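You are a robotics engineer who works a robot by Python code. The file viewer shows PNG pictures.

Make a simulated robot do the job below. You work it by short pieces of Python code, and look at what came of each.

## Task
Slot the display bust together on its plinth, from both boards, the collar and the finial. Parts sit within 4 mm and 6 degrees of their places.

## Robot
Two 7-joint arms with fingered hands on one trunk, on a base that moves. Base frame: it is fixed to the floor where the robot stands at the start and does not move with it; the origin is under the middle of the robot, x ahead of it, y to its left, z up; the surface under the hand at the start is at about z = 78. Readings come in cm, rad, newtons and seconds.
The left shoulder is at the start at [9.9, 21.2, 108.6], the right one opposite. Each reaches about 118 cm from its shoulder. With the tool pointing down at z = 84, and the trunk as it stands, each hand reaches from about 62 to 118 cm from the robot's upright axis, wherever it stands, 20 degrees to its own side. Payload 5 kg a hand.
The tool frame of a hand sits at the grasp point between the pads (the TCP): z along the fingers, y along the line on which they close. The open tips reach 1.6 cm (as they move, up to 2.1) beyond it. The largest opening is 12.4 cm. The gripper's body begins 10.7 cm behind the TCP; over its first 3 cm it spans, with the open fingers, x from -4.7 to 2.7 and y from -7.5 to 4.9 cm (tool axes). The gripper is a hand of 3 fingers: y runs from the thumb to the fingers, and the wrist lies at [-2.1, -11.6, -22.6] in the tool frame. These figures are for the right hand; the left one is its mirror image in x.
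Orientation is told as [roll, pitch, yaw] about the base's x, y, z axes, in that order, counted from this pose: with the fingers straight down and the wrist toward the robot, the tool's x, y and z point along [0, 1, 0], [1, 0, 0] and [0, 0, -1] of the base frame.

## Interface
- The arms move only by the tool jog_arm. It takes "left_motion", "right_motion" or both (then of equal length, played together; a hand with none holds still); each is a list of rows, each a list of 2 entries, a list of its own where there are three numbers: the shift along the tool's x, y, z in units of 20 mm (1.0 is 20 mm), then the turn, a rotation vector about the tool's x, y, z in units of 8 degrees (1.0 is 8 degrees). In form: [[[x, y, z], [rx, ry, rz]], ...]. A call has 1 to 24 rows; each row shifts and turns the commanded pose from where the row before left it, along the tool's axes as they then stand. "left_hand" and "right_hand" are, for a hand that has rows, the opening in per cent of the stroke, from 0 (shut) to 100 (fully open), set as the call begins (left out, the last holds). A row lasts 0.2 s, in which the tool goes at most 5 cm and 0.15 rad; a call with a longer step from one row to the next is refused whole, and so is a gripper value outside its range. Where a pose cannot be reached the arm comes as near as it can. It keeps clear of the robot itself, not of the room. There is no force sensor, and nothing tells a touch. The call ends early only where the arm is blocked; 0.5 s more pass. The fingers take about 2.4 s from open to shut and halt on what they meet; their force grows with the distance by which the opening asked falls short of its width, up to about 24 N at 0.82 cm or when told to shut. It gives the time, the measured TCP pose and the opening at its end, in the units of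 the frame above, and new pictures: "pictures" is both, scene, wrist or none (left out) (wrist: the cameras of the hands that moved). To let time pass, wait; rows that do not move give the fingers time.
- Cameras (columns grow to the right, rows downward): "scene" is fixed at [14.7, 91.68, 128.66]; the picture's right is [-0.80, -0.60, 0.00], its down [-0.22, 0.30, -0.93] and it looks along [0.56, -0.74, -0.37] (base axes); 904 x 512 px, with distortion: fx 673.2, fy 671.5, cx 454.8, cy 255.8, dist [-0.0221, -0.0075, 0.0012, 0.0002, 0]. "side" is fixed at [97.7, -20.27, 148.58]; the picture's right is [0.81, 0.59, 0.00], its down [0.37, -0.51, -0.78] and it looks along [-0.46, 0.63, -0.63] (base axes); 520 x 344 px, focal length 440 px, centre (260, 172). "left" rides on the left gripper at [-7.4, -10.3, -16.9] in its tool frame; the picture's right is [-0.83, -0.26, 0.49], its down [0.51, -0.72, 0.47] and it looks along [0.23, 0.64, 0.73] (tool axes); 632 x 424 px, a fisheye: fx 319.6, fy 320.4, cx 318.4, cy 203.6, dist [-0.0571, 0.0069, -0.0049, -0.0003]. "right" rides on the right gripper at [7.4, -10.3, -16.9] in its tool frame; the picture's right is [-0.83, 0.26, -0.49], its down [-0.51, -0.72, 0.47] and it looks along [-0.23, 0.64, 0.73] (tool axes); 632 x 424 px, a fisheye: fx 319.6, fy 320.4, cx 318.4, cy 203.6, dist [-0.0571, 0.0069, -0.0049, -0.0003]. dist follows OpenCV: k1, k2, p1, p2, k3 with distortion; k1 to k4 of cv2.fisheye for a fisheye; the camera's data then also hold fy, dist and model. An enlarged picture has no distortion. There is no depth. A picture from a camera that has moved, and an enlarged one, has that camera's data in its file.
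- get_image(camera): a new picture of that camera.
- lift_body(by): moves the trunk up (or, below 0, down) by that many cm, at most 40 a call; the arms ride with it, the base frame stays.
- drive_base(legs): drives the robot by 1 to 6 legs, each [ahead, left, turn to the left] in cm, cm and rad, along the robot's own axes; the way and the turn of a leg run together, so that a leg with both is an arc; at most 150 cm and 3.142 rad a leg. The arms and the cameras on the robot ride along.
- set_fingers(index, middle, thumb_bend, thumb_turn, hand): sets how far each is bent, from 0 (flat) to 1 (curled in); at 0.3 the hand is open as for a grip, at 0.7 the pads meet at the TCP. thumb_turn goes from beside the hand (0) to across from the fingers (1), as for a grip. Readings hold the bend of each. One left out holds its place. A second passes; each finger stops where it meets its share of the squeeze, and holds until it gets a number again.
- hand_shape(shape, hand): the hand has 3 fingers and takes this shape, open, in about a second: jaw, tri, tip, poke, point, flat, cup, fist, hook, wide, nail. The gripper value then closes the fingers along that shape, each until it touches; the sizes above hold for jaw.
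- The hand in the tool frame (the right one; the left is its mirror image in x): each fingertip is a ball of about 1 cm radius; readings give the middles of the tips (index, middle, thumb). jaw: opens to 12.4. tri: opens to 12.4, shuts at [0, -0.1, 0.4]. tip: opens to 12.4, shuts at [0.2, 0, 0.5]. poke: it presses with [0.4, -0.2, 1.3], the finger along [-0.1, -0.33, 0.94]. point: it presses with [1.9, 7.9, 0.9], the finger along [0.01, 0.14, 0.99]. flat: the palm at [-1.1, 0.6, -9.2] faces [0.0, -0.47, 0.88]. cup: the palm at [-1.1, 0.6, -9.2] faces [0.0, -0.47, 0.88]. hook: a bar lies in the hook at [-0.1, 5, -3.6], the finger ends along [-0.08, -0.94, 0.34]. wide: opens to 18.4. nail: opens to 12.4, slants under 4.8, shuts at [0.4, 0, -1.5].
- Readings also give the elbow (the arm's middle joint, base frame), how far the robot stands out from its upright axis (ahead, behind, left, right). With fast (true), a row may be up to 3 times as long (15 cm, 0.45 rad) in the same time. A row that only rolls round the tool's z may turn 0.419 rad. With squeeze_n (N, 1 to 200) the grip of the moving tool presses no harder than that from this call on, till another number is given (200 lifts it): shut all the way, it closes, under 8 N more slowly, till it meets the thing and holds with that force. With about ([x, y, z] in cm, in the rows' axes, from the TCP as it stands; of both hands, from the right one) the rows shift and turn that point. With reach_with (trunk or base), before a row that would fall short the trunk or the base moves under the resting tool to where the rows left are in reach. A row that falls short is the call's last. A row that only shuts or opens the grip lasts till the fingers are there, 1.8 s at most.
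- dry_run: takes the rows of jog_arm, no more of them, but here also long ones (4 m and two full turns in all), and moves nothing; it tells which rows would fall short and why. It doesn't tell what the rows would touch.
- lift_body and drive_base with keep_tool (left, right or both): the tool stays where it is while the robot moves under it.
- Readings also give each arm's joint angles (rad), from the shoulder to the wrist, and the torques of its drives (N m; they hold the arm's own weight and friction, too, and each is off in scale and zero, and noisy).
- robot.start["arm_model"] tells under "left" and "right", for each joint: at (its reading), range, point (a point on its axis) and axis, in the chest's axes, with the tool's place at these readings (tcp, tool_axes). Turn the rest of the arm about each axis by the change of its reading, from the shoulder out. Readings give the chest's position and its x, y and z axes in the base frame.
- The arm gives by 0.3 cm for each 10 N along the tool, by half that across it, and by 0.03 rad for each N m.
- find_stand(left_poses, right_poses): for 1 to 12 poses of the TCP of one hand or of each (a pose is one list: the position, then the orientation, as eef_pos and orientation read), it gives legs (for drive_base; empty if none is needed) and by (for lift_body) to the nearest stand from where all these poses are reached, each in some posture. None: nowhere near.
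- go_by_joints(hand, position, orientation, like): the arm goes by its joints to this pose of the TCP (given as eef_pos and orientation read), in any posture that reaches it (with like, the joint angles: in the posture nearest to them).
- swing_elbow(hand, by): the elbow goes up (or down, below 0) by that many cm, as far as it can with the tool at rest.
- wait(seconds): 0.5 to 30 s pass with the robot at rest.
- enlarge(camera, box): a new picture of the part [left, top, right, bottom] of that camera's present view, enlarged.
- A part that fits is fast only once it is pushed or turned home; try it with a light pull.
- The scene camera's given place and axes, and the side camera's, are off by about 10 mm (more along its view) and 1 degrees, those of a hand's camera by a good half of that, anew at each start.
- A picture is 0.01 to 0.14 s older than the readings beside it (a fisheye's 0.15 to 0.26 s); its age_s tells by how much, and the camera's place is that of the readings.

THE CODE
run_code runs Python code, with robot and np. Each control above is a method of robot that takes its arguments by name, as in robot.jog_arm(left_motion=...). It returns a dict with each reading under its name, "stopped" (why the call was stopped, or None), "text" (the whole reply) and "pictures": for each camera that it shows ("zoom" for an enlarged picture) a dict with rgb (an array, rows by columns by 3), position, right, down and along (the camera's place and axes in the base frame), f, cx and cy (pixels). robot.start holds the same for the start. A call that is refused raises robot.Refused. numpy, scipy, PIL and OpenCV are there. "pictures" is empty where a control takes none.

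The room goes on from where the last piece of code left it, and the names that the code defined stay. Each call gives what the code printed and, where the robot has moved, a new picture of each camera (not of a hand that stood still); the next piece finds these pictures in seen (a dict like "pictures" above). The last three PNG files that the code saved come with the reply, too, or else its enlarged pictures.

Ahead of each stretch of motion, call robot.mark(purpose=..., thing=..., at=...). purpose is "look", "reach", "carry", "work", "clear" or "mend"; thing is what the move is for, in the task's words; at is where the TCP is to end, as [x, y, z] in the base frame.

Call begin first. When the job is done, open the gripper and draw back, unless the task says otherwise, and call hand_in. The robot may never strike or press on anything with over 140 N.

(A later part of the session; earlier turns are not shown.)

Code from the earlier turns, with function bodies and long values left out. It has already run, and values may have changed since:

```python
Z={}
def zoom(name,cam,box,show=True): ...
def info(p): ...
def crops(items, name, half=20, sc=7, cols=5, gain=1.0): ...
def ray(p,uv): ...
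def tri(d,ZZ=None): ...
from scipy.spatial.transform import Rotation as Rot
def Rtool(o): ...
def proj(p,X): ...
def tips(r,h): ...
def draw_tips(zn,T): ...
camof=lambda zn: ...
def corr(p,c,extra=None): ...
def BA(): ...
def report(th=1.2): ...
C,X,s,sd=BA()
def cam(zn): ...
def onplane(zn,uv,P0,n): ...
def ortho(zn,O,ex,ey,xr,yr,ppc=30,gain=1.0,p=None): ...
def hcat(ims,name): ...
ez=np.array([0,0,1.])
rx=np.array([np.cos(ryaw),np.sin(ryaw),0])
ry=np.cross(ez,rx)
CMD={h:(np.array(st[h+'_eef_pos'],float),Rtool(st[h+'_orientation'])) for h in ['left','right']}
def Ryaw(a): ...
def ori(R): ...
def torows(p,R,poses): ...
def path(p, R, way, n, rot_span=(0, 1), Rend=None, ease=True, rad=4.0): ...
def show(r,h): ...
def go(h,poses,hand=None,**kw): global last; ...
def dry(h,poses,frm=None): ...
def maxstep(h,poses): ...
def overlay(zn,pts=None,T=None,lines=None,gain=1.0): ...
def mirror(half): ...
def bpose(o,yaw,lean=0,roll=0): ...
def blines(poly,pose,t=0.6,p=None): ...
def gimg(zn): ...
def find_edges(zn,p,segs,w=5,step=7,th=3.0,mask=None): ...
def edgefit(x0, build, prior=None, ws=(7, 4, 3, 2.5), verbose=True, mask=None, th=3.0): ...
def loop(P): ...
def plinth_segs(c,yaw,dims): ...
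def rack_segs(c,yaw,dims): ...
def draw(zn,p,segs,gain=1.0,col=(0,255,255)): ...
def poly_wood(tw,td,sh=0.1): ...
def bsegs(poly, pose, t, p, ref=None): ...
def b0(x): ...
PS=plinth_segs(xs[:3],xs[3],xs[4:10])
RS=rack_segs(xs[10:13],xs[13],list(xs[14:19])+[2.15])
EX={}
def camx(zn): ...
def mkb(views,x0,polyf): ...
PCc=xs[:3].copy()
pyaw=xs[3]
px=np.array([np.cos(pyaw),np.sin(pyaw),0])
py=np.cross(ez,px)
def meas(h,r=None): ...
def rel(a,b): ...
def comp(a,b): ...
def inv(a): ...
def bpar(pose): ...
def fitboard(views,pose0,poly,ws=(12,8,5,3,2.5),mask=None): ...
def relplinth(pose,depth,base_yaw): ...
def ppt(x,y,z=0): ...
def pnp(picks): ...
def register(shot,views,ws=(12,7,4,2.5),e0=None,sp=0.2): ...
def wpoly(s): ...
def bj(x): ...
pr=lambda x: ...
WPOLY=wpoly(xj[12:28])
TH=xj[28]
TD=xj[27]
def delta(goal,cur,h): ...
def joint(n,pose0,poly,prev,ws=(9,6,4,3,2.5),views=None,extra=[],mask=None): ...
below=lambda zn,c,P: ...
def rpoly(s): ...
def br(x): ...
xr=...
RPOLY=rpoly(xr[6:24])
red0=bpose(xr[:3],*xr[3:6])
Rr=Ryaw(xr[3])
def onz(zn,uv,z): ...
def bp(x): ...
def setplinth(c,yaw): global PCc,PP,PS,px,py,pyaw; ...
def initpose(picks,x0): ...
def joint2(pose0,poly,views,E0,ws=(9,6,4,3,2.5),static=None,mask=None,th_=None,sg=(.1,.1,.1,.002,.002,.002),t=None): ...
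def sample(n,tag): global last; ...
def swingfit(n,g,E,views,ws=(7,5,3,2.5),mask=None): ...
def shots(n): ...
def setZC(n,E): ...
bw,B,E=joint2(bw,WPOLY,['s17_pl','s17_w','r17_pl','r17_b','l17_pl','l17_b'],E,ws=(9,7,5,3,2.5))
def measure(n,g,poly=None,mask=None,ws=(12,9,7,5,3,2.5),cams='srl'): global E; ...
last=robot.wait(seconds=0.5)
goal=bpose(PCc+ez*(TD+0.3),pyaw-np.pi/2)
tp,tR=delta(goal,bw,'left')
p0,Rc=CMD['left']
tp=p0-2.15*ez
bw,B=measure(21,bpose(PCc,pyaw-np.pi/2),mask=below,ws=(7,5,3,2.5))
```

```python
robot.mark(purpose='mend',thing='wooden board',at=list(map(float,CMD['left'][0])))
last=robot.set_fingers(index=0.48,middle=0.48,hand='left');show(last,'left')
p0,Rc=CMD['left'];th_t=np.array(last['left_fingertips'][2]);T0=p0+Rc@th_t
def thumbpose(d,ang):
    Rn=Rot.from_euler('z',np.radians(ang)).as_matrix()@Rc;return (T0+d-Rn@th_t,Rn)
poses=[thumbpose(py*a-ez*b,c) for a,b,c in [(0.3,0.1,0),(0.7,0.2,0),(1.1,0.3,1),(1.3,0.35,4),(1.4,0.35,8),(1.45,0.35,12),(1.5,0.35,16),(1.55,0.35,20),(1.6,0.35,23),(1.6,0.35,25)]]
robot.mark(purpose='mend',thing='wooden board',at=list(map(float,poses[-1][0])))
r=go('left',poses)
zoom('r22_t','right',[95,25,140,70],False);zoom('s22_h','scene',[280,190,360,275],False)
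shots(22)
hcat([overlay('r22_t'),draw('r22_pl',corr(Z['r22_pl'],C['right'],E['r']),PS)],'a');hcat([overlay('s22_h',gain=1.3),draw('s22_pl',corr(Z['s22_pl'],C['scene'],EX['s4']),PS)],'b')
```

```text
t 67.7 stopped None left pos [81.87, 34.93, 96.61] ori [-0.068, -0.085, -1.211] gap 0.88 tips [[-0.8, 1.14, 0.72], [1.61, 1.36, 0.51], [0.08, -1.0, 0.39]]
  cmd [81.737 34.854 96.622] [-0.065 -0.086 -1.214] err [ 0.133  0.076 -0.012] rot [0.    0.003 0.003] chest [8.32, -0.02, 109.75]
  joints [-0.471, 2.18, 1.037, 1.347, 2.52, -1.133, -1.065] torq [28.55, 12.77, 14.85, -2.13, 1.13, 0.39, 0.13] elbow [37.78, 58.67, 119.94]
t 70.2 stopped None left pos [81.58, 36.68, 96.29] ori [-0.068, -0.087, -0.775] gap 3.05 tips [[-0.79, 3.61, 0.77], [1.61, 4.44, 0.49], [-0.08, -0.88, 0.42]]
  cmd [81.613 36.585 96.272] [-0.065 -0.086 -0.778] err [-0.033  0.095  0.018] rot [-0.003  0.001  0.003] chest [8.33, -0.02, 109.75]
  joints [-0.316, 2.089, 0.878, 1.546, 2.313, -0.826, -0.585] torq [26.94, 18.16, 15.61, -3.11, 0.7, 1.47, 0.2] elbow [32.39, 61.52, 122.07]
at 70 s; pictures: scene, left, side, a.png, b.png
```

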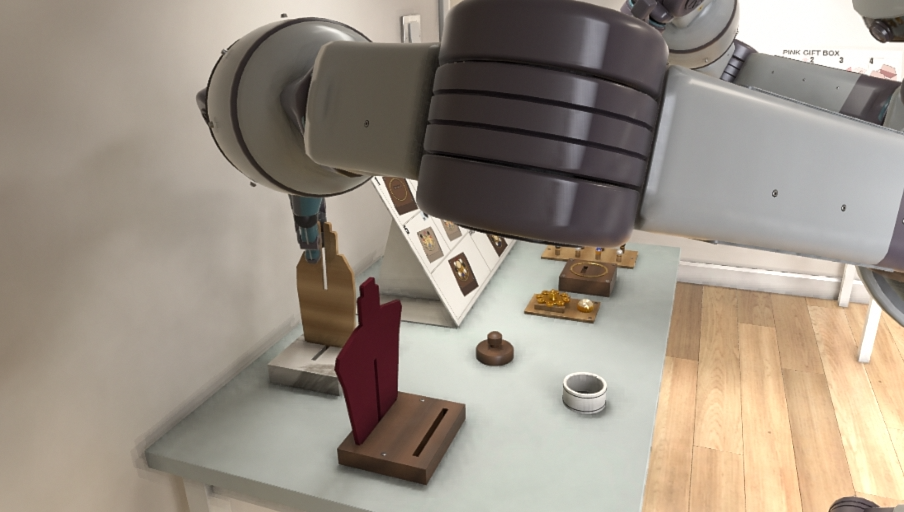

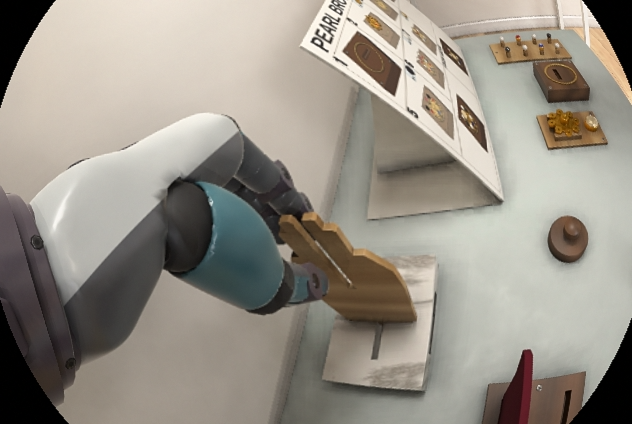

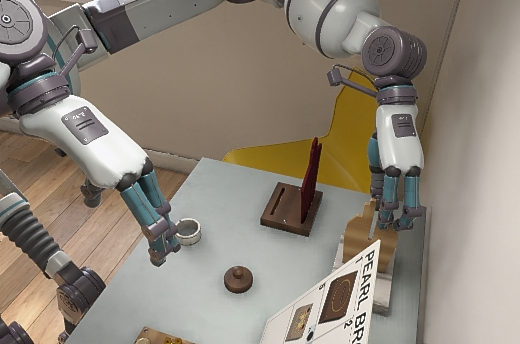

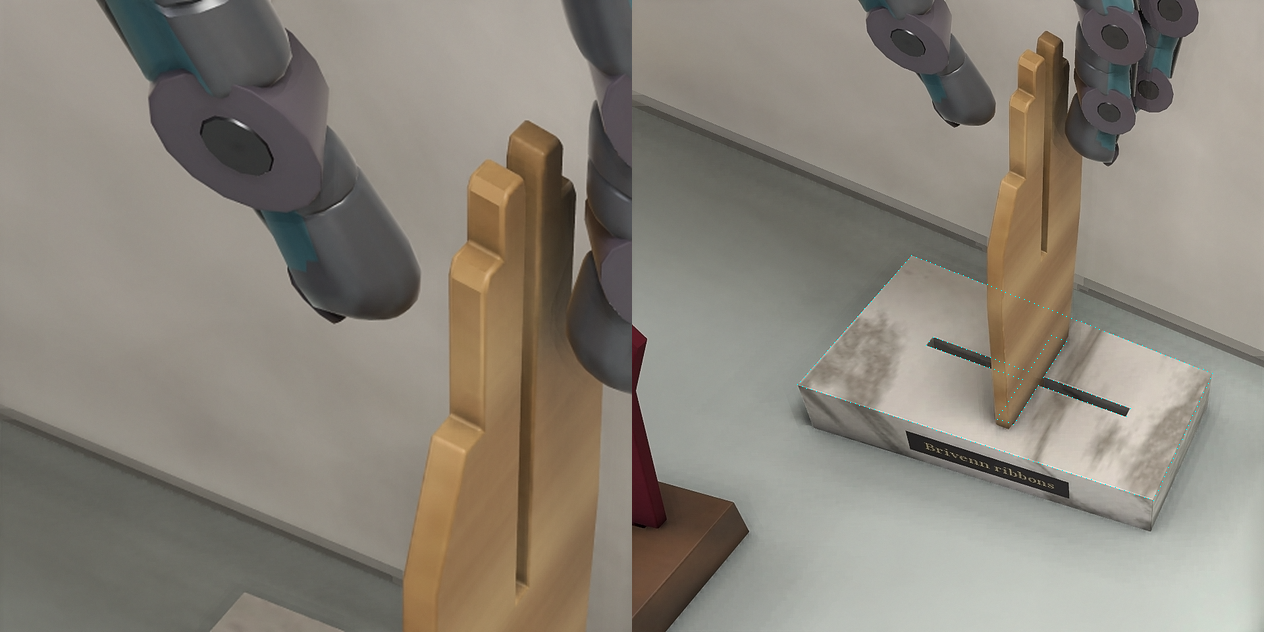

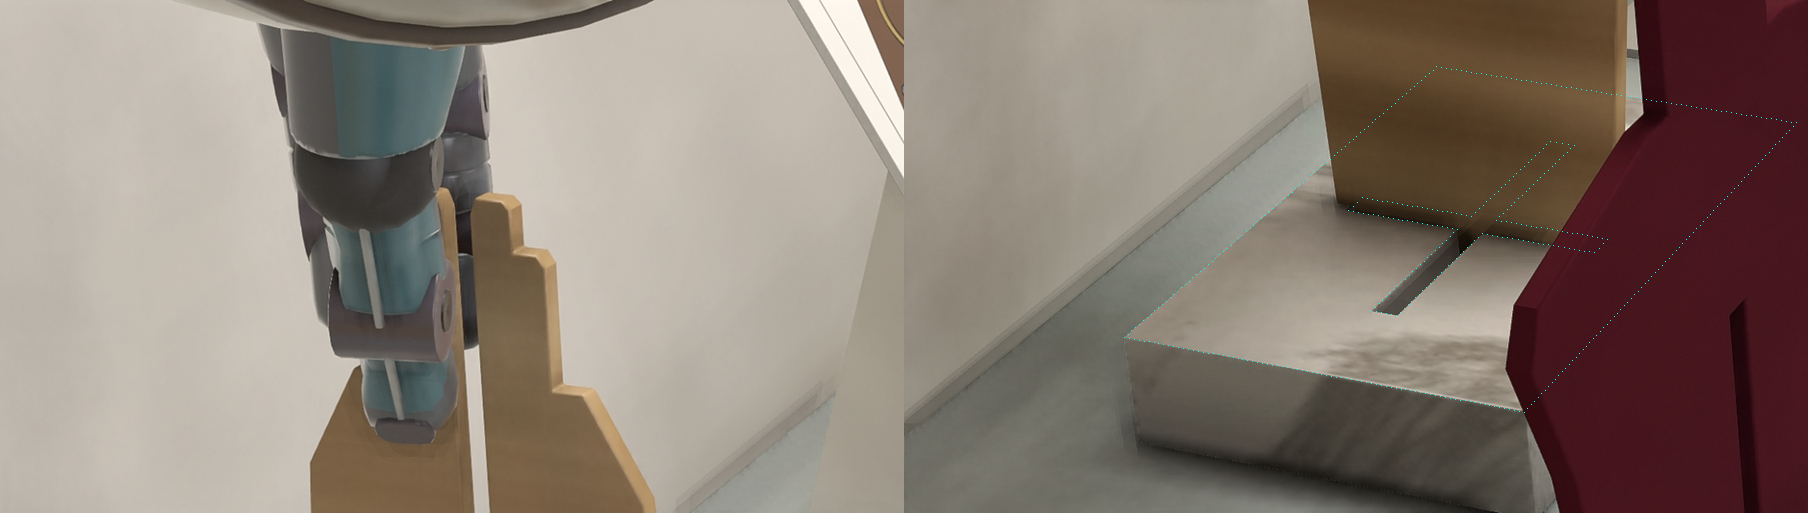

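```python
p0,Rc=CMD['left']
up1=p0+ez*6.8-0.8*py
Rn=Rot.from_euler('z',np.radians(8)).as_matrix()@Rc
poses=[(p0+ez*0.1-0.3*py,Rc),(p0+ez*0.3-0.7*py,Rc)]+path(p0+ez*0.3-0.7*py,Rc,[up1],6)
robot.mark(purpose='clear',thing='wooden board',at=list(map(float,up1)))
r=go('left',poses,hand=42,squeeze_n=200)
bw,B=measure(23,bpose(PCc,pyaw-np.pi/2,np.radians(2)),mask=below,cams='sr')
hcat([draw(z,*B[z]) for z in ['r23_pl','s23_w']],'a')
```

```text
t 72.2 stopped None left pos [81.97, 35.84, 103.09] ori [-0.067, -0.086, -0.778] gap 5.04 tips [[-0.92, 3.49, 0.49], [1.64, 3.6, 0.48], [-0.05, -3.71, 0.38]]
  cmd [ 81.856  35.823 103.072] [-0.065 -0.086 -0.778] err [0.114 0.017 0.018] rot [-0.001  0.001 -0.   ] chest [8.32, -0.02, 109.75]
  joints [-0.246, 2.122, 0.904, 1.506, 2.328, -0.915, -0.543] torq [26.09, 18.7, 15.45, -4.04, 0.79, 1.45, 0.24] elbow [32.33, 60.61, 124.37]
{'s23_pl': (194, 0.19, 0.96), 's23_w': (216, 0.25, 0.99), 'r23_pl': (296, 0.13, 0.95), 'r23_b': (291, 0.14, 1.0)}
bottom px,py,z [-0.028  0.055 -1.745] lean deg toward px,py [ 0.138 -3.048] yaw err deg 0.006815042207844385
at 72 s; pictures: scene, left, side, a.png
```

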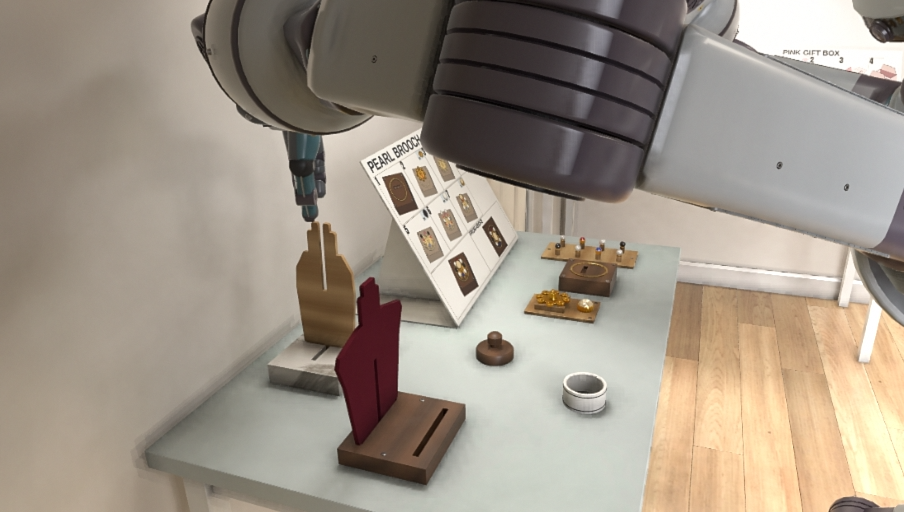

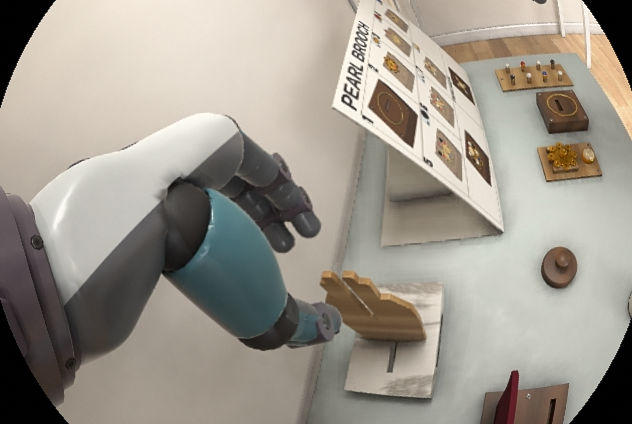

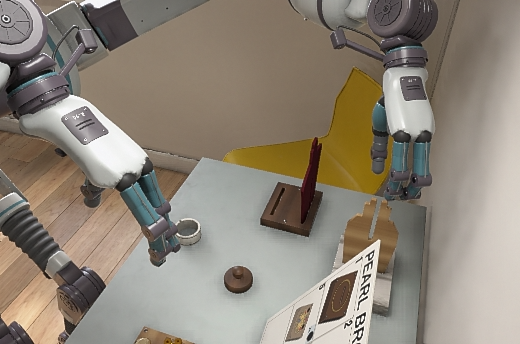

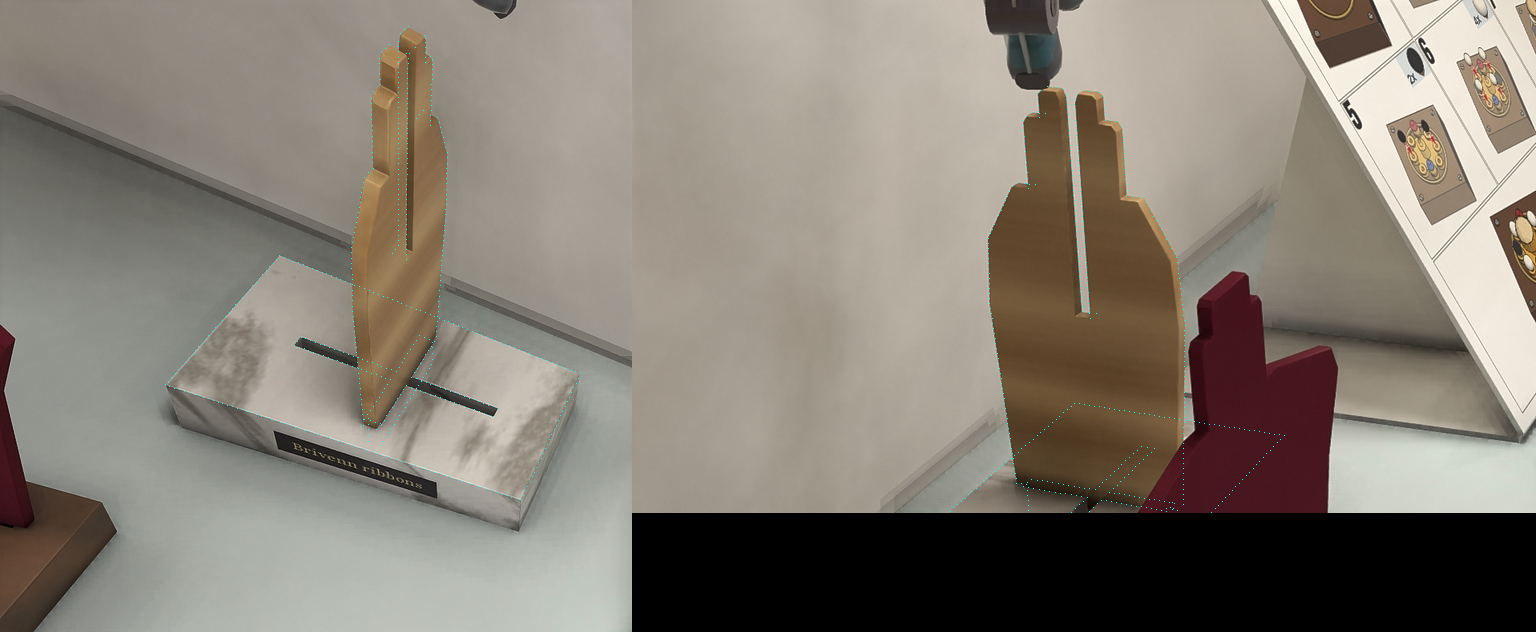

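```python
wood=bw
Gr=red0[0]+ry*3.2+rx*0.1+ez*12.6
above=Gr.copy();above[2]=CMD['left'][0][2]+0.3
poses=path(*CMD['left'],[above,Gr],20,rot_span=(0.0,0.6),Rend=Rr,rad=3.0)
print(maxstep('left',poses))
for q,Q in poses: print(np.round([(q-red0[0])@rx,(q-red0[0])@ry,q[2],np.degrees(ori(Q)[2])],1),end=' ')
robot.mark(purpose='reach',thing='red board',at=list(map(float,Gr)))
r=go('left',poses,hand=34)
zoom('s24_g','scene',[310,260,430,370],False);zoom('d24_g','side',[275,115,345,200],False)
T=tips(last,'left')
hcat([overlay('s24_g',None,T,gain=1.5),overlay('d24_g',None,T,gain=1.4)],'b')
```

```text
(np.float64(2.100200143918117), np.float64(0.12158224761869124))
[ 14.4 -12.6 103.1 -42.5] [ 13.7 -11.9 103.1 -39.5] [ 12.9 -11.  103.1 -35.6] [ 12.  -10.  103.1 -30.9] [ 10.9  -8.8 103.2 -25.6] [  9.7  -7.4 103.2 -19.8] [  8.5  -6.  103.2 -13.5] [  7.1  -4.6 103.2  -6.9] [  5.7  -3.  103.3  -0.1] [  4.3  -1.5 103.3   6.8] [  2.9   0.1 103.3  13.7] [  1.5   1.6 103.3  17.1] [  0.4   2.9 102.2  17.1] [  0.1   3.2 100.4  17.1] [ 0.1  3.2 98.7 17.1] [ 0.1  3.2 97.  17.1] [ 0.1  3.2 95.6 17.1] [ 0.1  3.2 94.5 17.1] [ 0.1  3.2 93.5 17.1] [ 0.1  3.2 92.9 17.1] t 76.5 stopped None left pos [63.21, 47.05, 92.84] ori [0.0, 0.005, 0.302] gap 4.3 tips [[-0.85, 3.06, 0.43], [1.49, 3.12, 0.52], [0.04, -3.18, 0.26]]
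  cmd [63.073 47.043 92.907] [0.    0.    0.298] err [ 0.137  0.007 -0.067] rot [-0.001  0.005  0.004] chest [8.34, -0.01, 109.75]
  joints [0.541, 1.66, 0.206, 2.183, 1.178, -1.241, 1.009] torq [14.4, 33.61, 15.08, 0.04, -1.28, 0.88, 0.17] elbow [13.91, 68.57, 113.11]
at 77 s; pictures: scene, left, side, b.png
```

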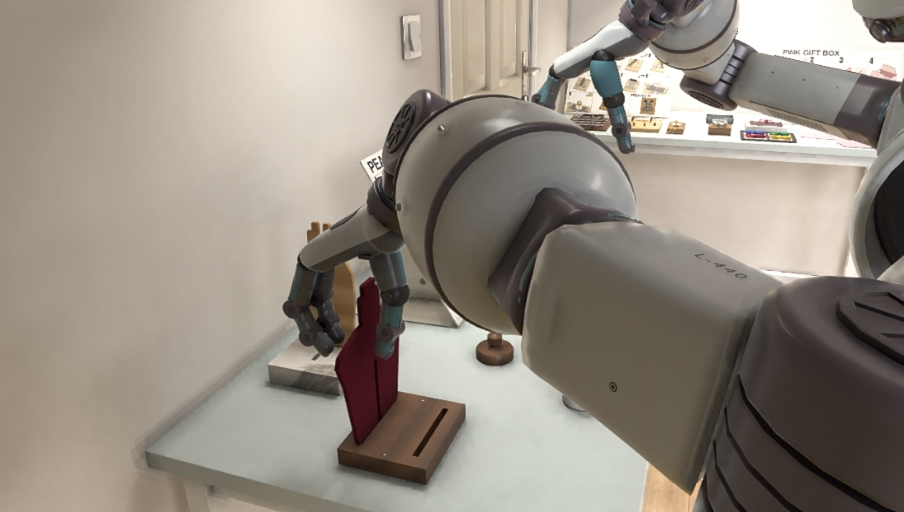

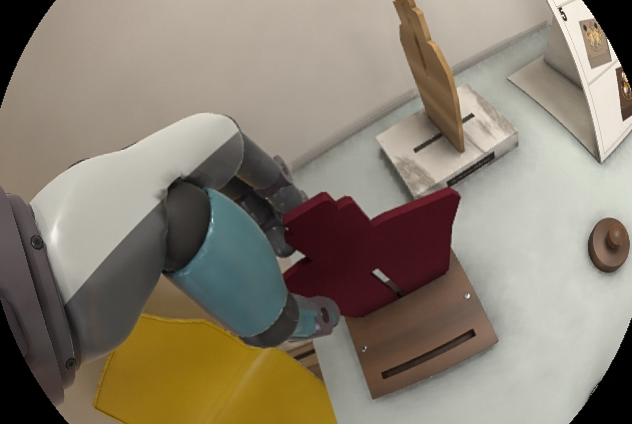

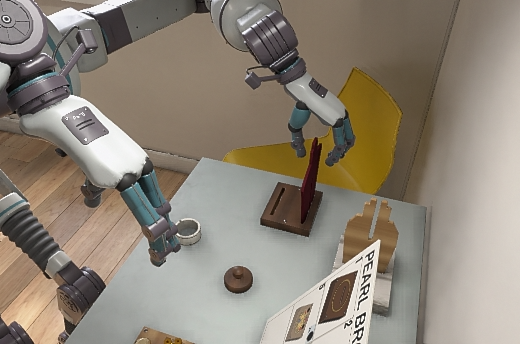

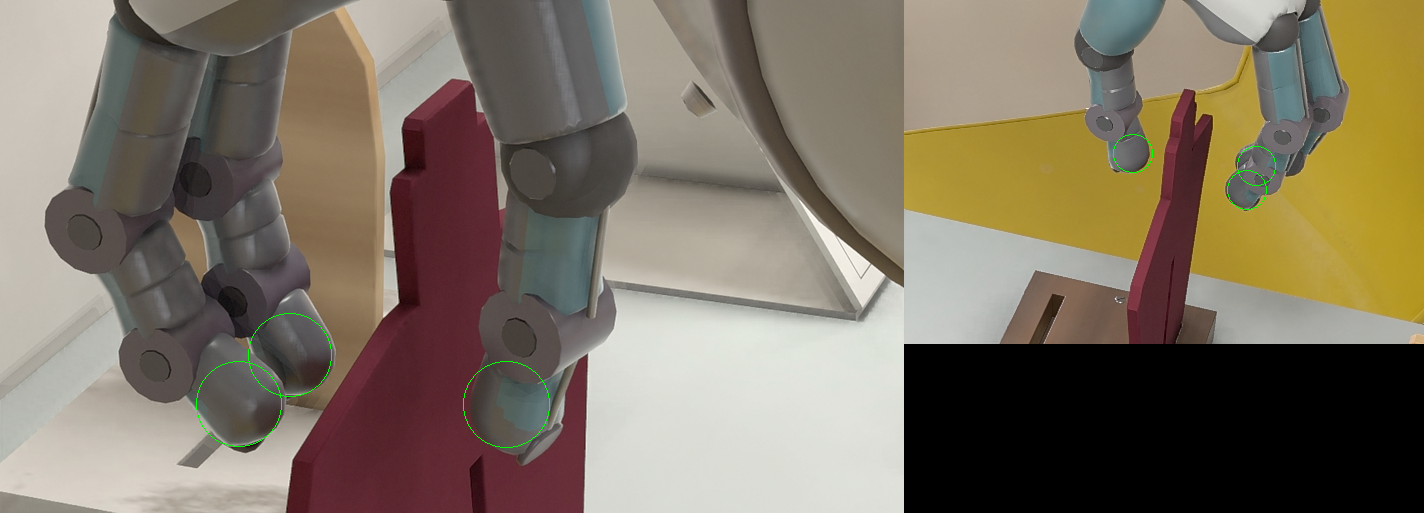

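```python
robot.mark(purpose='reach',thing='red board',at=list(map(float,Gr)))
r=go('left',[CMD['left']],hand=0)
zoom('s25_g','scene',[310,260,430,370],False);zoom('d25_g','side',[275,115,345,200],False);zoom('s25_w','scene',[325,270,415,450],False);zoom('d25_w','side',[285,130,335,228],False);zoom('r25_w','right',[0,60,70,185],False)
TR_=xr[24]
def fitred(views,g,mask=None,ws=(9,6,4,3,2.5),static=[],E0=None):
    global E
    b,B,E=joint2(g,RPOLY,views,E0 or E,ws=ws,mask=mask,static=static,t=TR_,th_=2);return b,B
red,B=fitred(['s25_w','d25_w','r25_w'],red0,mask=lambda zn,c,P:P[2]<80.25,static=RS)
print(bpar(red),np.degrees(bpar(red)[3:]));print('tips in board frame',(tips(last,'left')-red[0])@red[1])
T=tips(last,'left')
hcat([overlay('s25_g',None,T,gain=1.5),overlay('d25_g',None,T,gain=1.4)],'b');hcat([draw(z,*B[z],gain=1.3) for z in ['s25_w','r25_w']],'a')
```

```text
t 78.6 stopped None left pos [63.21, 47.06, 92.86] ori [0.0, 0.005, 0.302] gap 0.16 tips [[-0.73, 0.78, 0.36], [1.61, 0.81, 0.53], [0.05, -1.28, 0.27]]
  cmd [63.073 47.043 92.907] [0.    0.    0.298] err [ 0.137  0.017 -0.047] rot [-0.001  0.005  0.004] chest [8.34, -0.02, 109.74]
  joints [0.541, 1.66, 0.206, 2.183, 1.178, -1.243, 1.009] torq [14.09, 33.75, 15.25, 0.21, -1.31, 1.15, 0.22] elbow [13.91, 68.57, 113.11]
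{'s25_w': (240, 0.27, 0.9), 'd25_w': (82, 0.37, 0.95), 'r25_w': (156, 0.32, 0.81)}
[63.907 43.977 80.333  0.312 -0.012 -0.002] [17.872 -0.661 -0.137]
tips in board frame [[ 1.194  2.381 12.156]
 [ 1.244  4.721 11.991]
 [-0.856  3.182 12.282]]
at 79 s; pictures: scene, left, side, b.png, a.png
```

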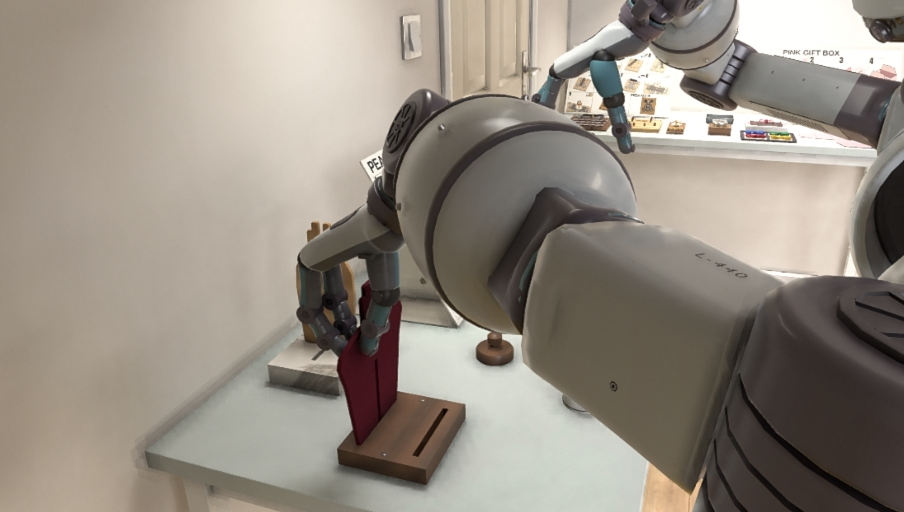

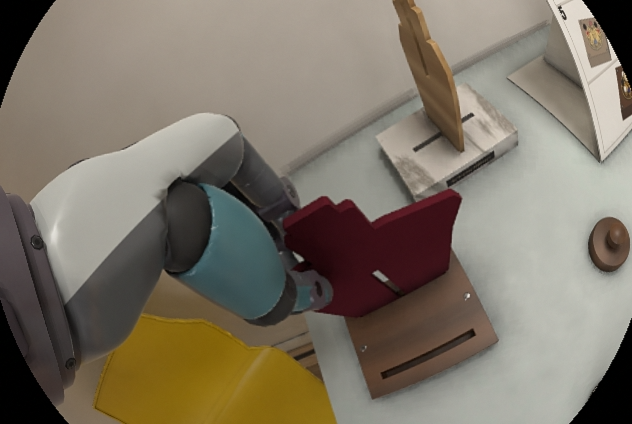

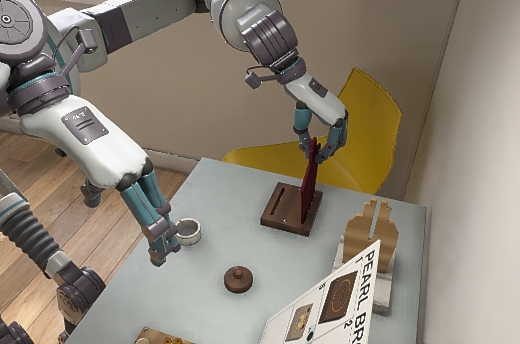

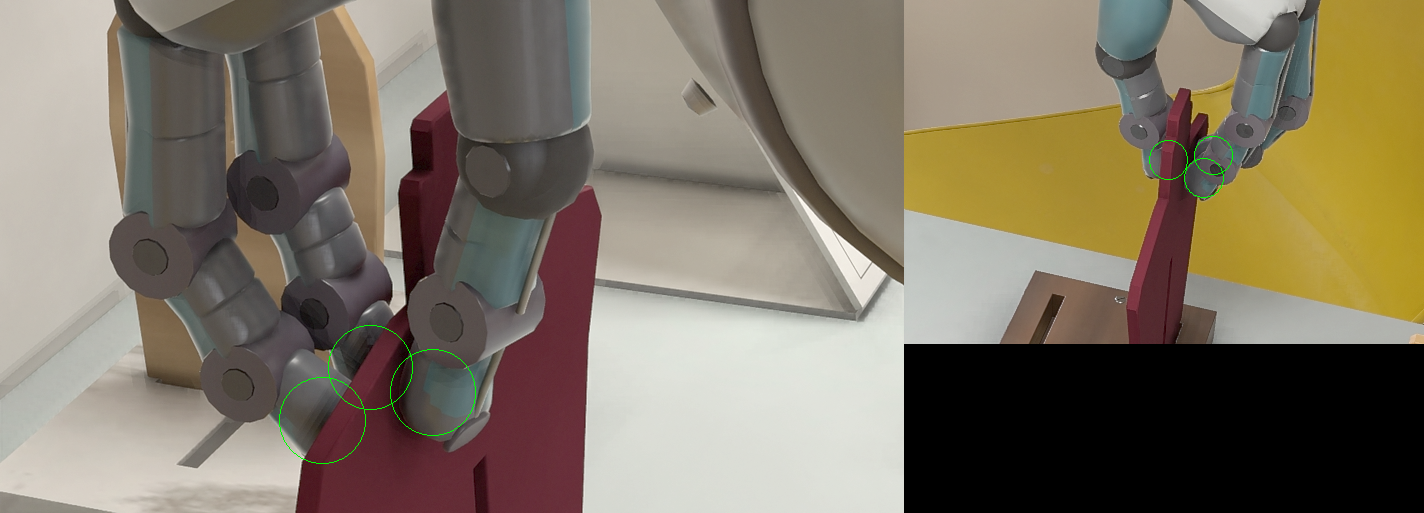

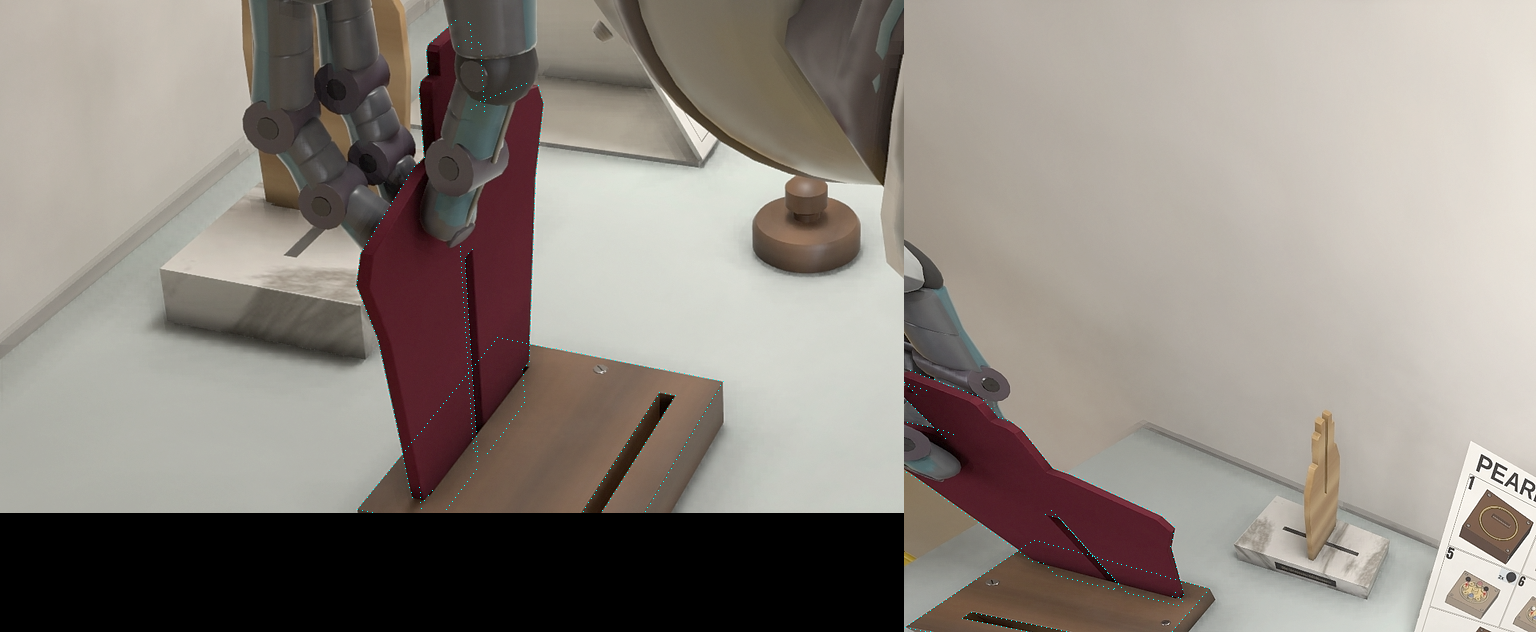

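```python
p0,Rc=CMD['left'];tp=p0+ez*6
robot.mark(purpose='carry',thing='red board',at=list(map(float,tp)))
r=go('left',path(p0,Rc,[tp],8))
zoom('s26_w','scene',[320,235,420,435],False);zoom('d26_w','side',[280,105,335,215],False);zoom('r26_w','right',[0,50,70,185],False);zoom('l26_w','left',[275,180,480,345],False);zoom('s26_b','scene',[340,365,420,435],False)
hcat([overlay('s26_w',gain=1.3),overlay('d26_w',gain=1.3)],'a');hcat([overlay('l26_w',gain=1.3),overlay('s26_b',gain=1.3)],'b')
```

```text
t 80.6 stopped None left pos [63.14, 47.02, 98.92] ori [0.001, 0.005, 0.302] gap 0.21 tips [[-0.73, 0.78, 0.36], [1.51, 0.78, 0.57], [-0.05, -1.19, 0.27]]
  cmd [63.073 47.043 98.907] [0.    0.    0.298] err [ 0.067 -0.023  0.013] rot [-0.001  0.005  0.004] chest [8.34, -0.02, 109.75]
  joints [0.583, 1.73, 0.262, 2.154, 1.3, -1.276, 0.976] torq [14.96, 34.57, 15.46, -2.12, -1.2, 1.0, 0.16] elbow [14.04, 68.06, 116.74]
at 81 s; pictures: scene, left, side, a.png, b.png
```

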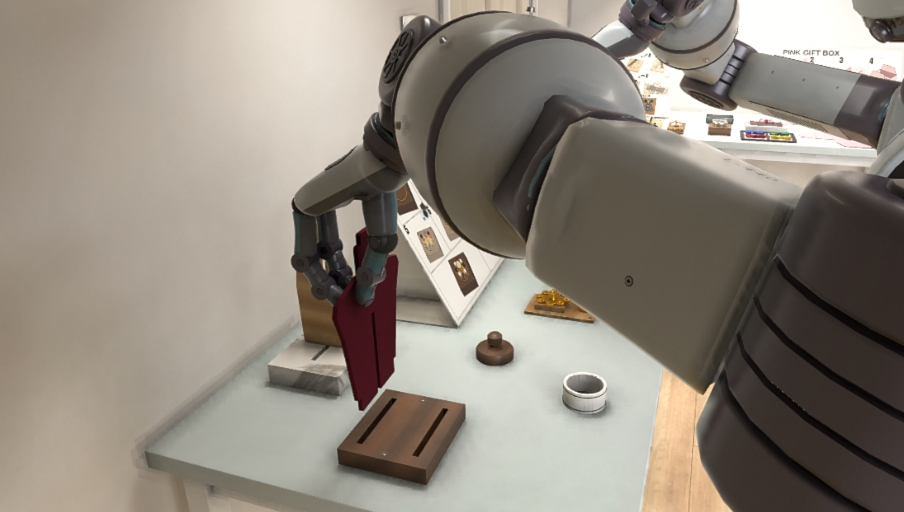

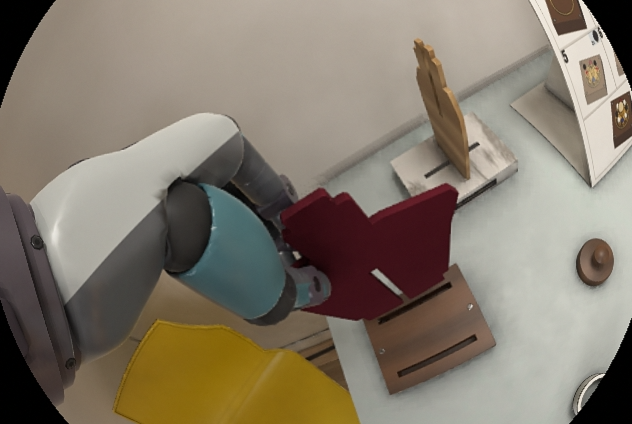

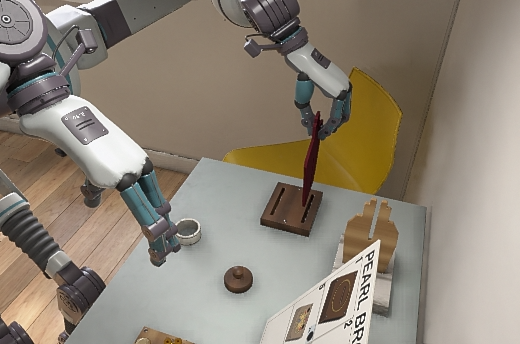

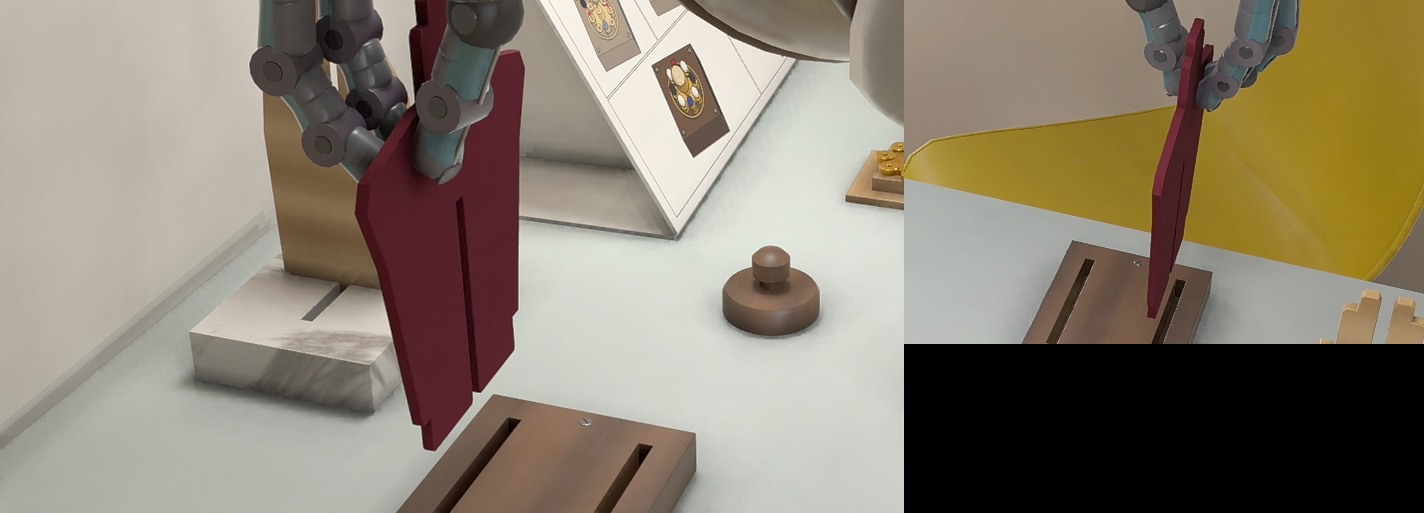

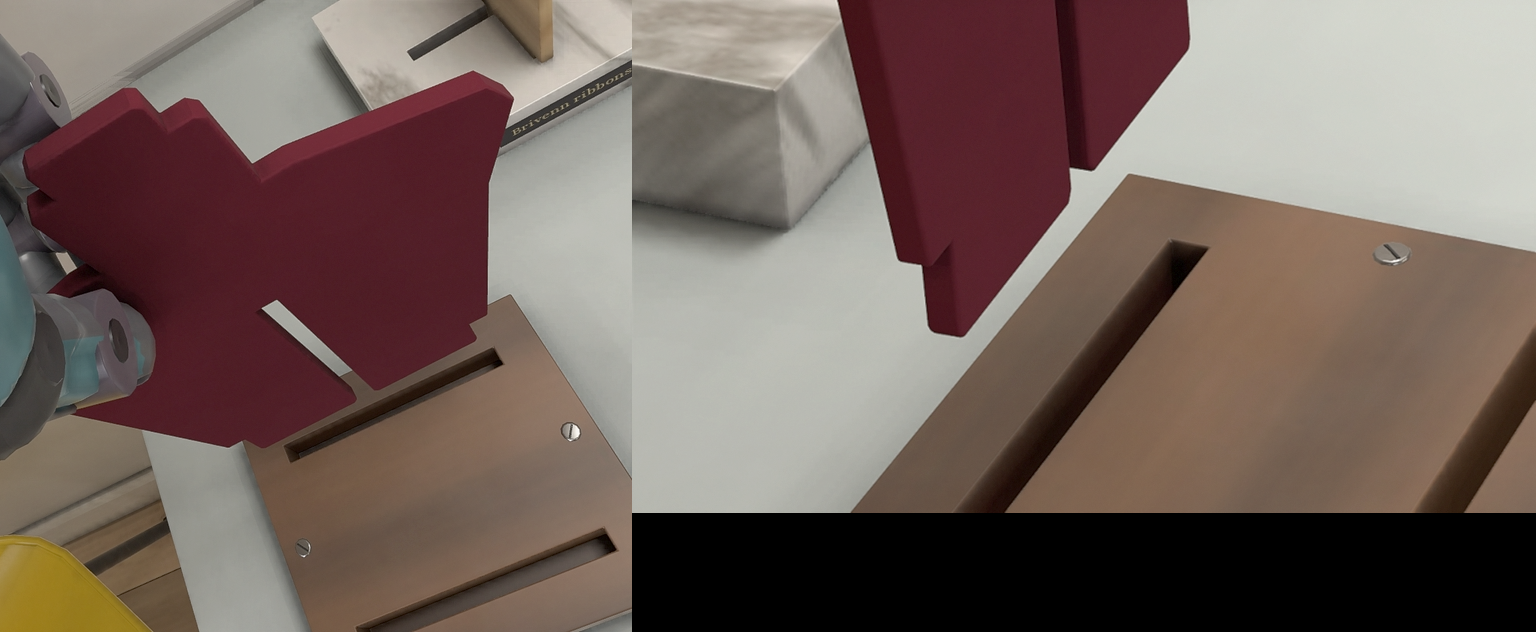

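```python
zoom('l26_pl','left',[385,30,525,215],False)
def wsegs(p,pose=None):
    pose=pose or wood;return [s_ for s_ in bsegs(WPOLY,pose,TH,p) if max(s_[0][2],s_[1][2])>PCc[2]+0.1]
register('l26',{'l26_w':RS,'l26_pl':PS+wsegs(cam('l26_pl'))},ws=(12,8,5,3),e0=EX['l3'],sp=0.5)
E['l']=EX['l26']
g=(red[0]+6*ez,red[1])
red,B=fitred(['s26_w','s26_b','d26_w','r26_w','l26_w'],g,static=RS,ws=(12,9,6,4,3,2.5))
print(bpar(red),np.degrees(bpar(red)[3:]))
rs=xr[6:24].copy();vv=['s26_w','s26_b','d26_w','l26_w'];PV={z:B[z][0] for z in vv};ref=red
def b(x): return {z:(PV[z],bsegs(rpoly(x[6:24]),bpose(x[:3],*x[3:6]),x[24],PV[z],ref)) for z in vv}
sgm=np.full(18,0.01);sgm[[16,17,0,14]]=0.1
x=edgefit(np.r_[bpar(red),rs,TR_],b,prior=lambda x:np.r_[(x[6:24]-rs)/sgm,(x[24]-TR_)/0.01],ws=(5,3,2.5),th=2)
print(x);RPOLY=rpoly(x[6:24]);RD_=x[23];red=bpose(x[:3],*x[3:6]);B=b(x)
inr=rel(meas('left'),red);print(inr)
hcat([draw(z,*B[z],gain=1.3) for z in ['l26_w','s26_b']],'a')
```

```text
{'l26_w': (134, 0.7, 0.72), 'l26_pl': (266, 0.15, 0.96)}
l26 [-0.219  0.119 -0.28   0.003 -0.001  0.001] [ 3.316 -1.287  0.764]
{'s26_w': (236, 0.19, 0.94), 's26_b': (185, 0.35, 0.84), 'd26_w': (89, 0.46, 0.97), 'r26_w': (201, 0.22, 0.89), 'l26_w': (369, 0.3, 0.87)}
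[63.644 43.915 86.349  0.328  0.017  0.005] [18.775  0.99   0.282]
{'s26_w': (152, 0.16, 0.97), 's26_b': (105, 0.1, 0.98), 'd26_w': (90, 0.44, 0.97), 'l26_w': (235, 0.11, 0.97)}
[63.641 43.914 86.352  0.327  0.018  0.005  0.368  8.496 18.285  1.357 17.096  2.155 13.912  2.963  7.421 12.631  7.91  11.564  6.711  8.456  5.142
  0.018  4.435  1.757  0.56 ]
(array([-3.127, -0.382, 12.567]), array([[ 0.025,  1.   , -0.003],
       [ 1.   , -0.025,  0.013],
       [ 0.013, -0.004, -1.   ]]))
at 81 s; pictures: a.png
```

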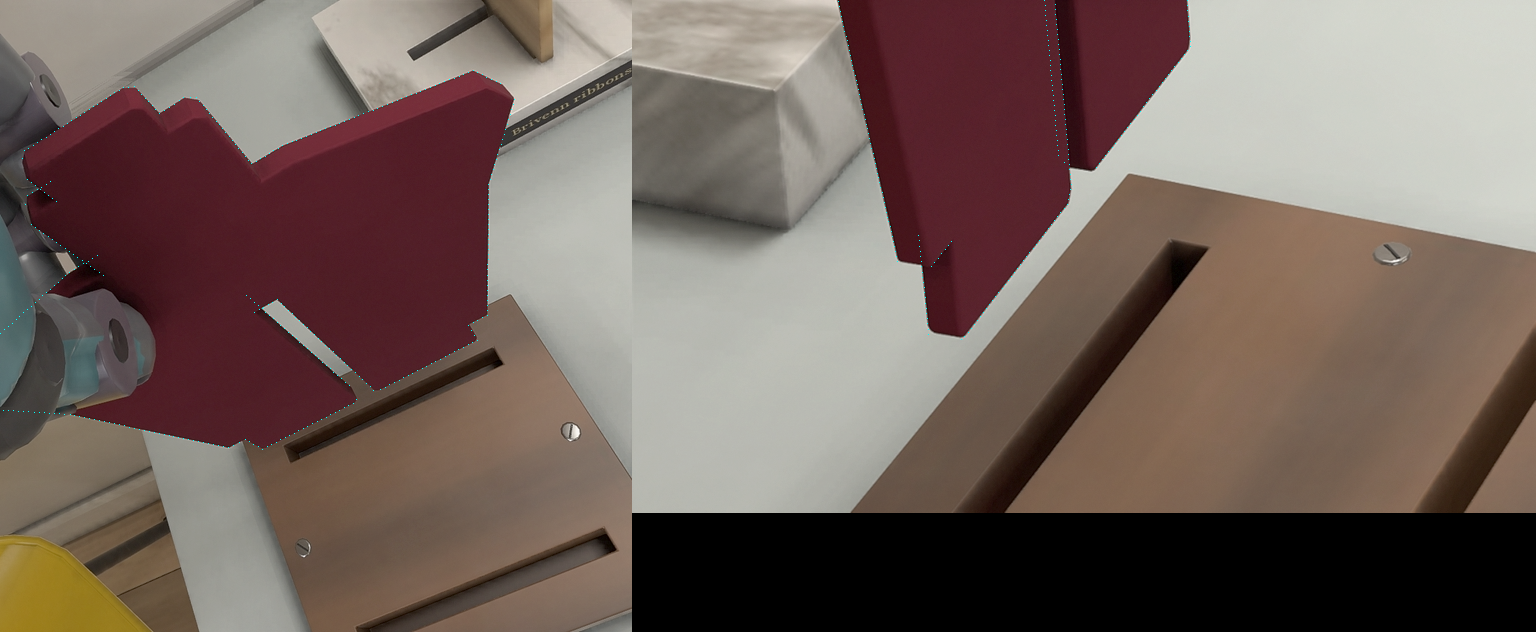

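```python
def woodat(h): return wood[0]+wood[1][:,2]*h
wt=woodat(18.29);print((wt-PCc)@px,(wt-PCc)@py,wt[2])
goal=bpose(wt+ez*(0.8+RD_),pyaw)
tp,tR=delta(goal,red,'left');tp=tp+0.12*px;print(tp,ori(tR))
p0,Rc=CMD['left']
w1=tp-px*7.0+py*3.5+ez*1.2
poses=path(p0,Rc,[w1,tp],18,Rend=tR,rad=5)
rc=rel(CMD['left'],red)
for q in poses:
    b_=comp(q,rc);print(np.round([(b_[0]-PCc)@px,b_[0][2]-RD_],1),end=' ')
dry('left',poses)
robot.mark(purpose='carry',thing='red board',at=list(map(float,tp)))
r=go('left',poses)
```

```text
0.020057027091873424 -1.0116084456207437 99.35272852825199
[ 80.988  37.779 114.456] [-0.004 -0.018  0.28 ]
[-14.1  85.1] [-13.7  85.9] [-13.3  86.9] [-12.8  88. ] [-12.2  89.4] [-11.5  90.8] [-10.8  92.4] [-10.1  94. ] [-9.4 95.7] [-8.7 97.3] [-7.8 98.8] [ -6.6 100. ] [ -5.2 100.6] [ -3.7 100.7] [ -2.4 100.6] [ -1.3 100.4] [ -0.4 100.2] [  0.1 100.2] every row is in reach
left fingertips at the last pose, as now bent (base frame): [[82.1, 37.3, 114.1], [81.5, 39.5, 114.0], [80.0, 37.5, 114.2]]
t 84.8 stopped None left pos [81.07, 37.94, 114.28] ori [-0.005, -0.02, 0.283] gap 0.1 tips [[-0.73, 0.78, 0.36], [1.57, 0.77, 0.42], [-0.05, -1.19, 0.27]]
  cmd [ 80.988  37.779 114.456] [-0.004 -0.018  0.28 ] err [ 0.082  0.161 -0.176] rot [-0.    -0.002  0.003] chest [8.34, -0.01, 109.75]
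  joints [0.152, 2.328, 0.609, 1.669, 1.709, -1.045, 0.925] torq [24.59, 20.6, 13.6, -7.73, -1.18, 1.41, 0.2] elbow [28.37, 54.49, 137.75]
at 85 s; pictures: scene, left, side
```

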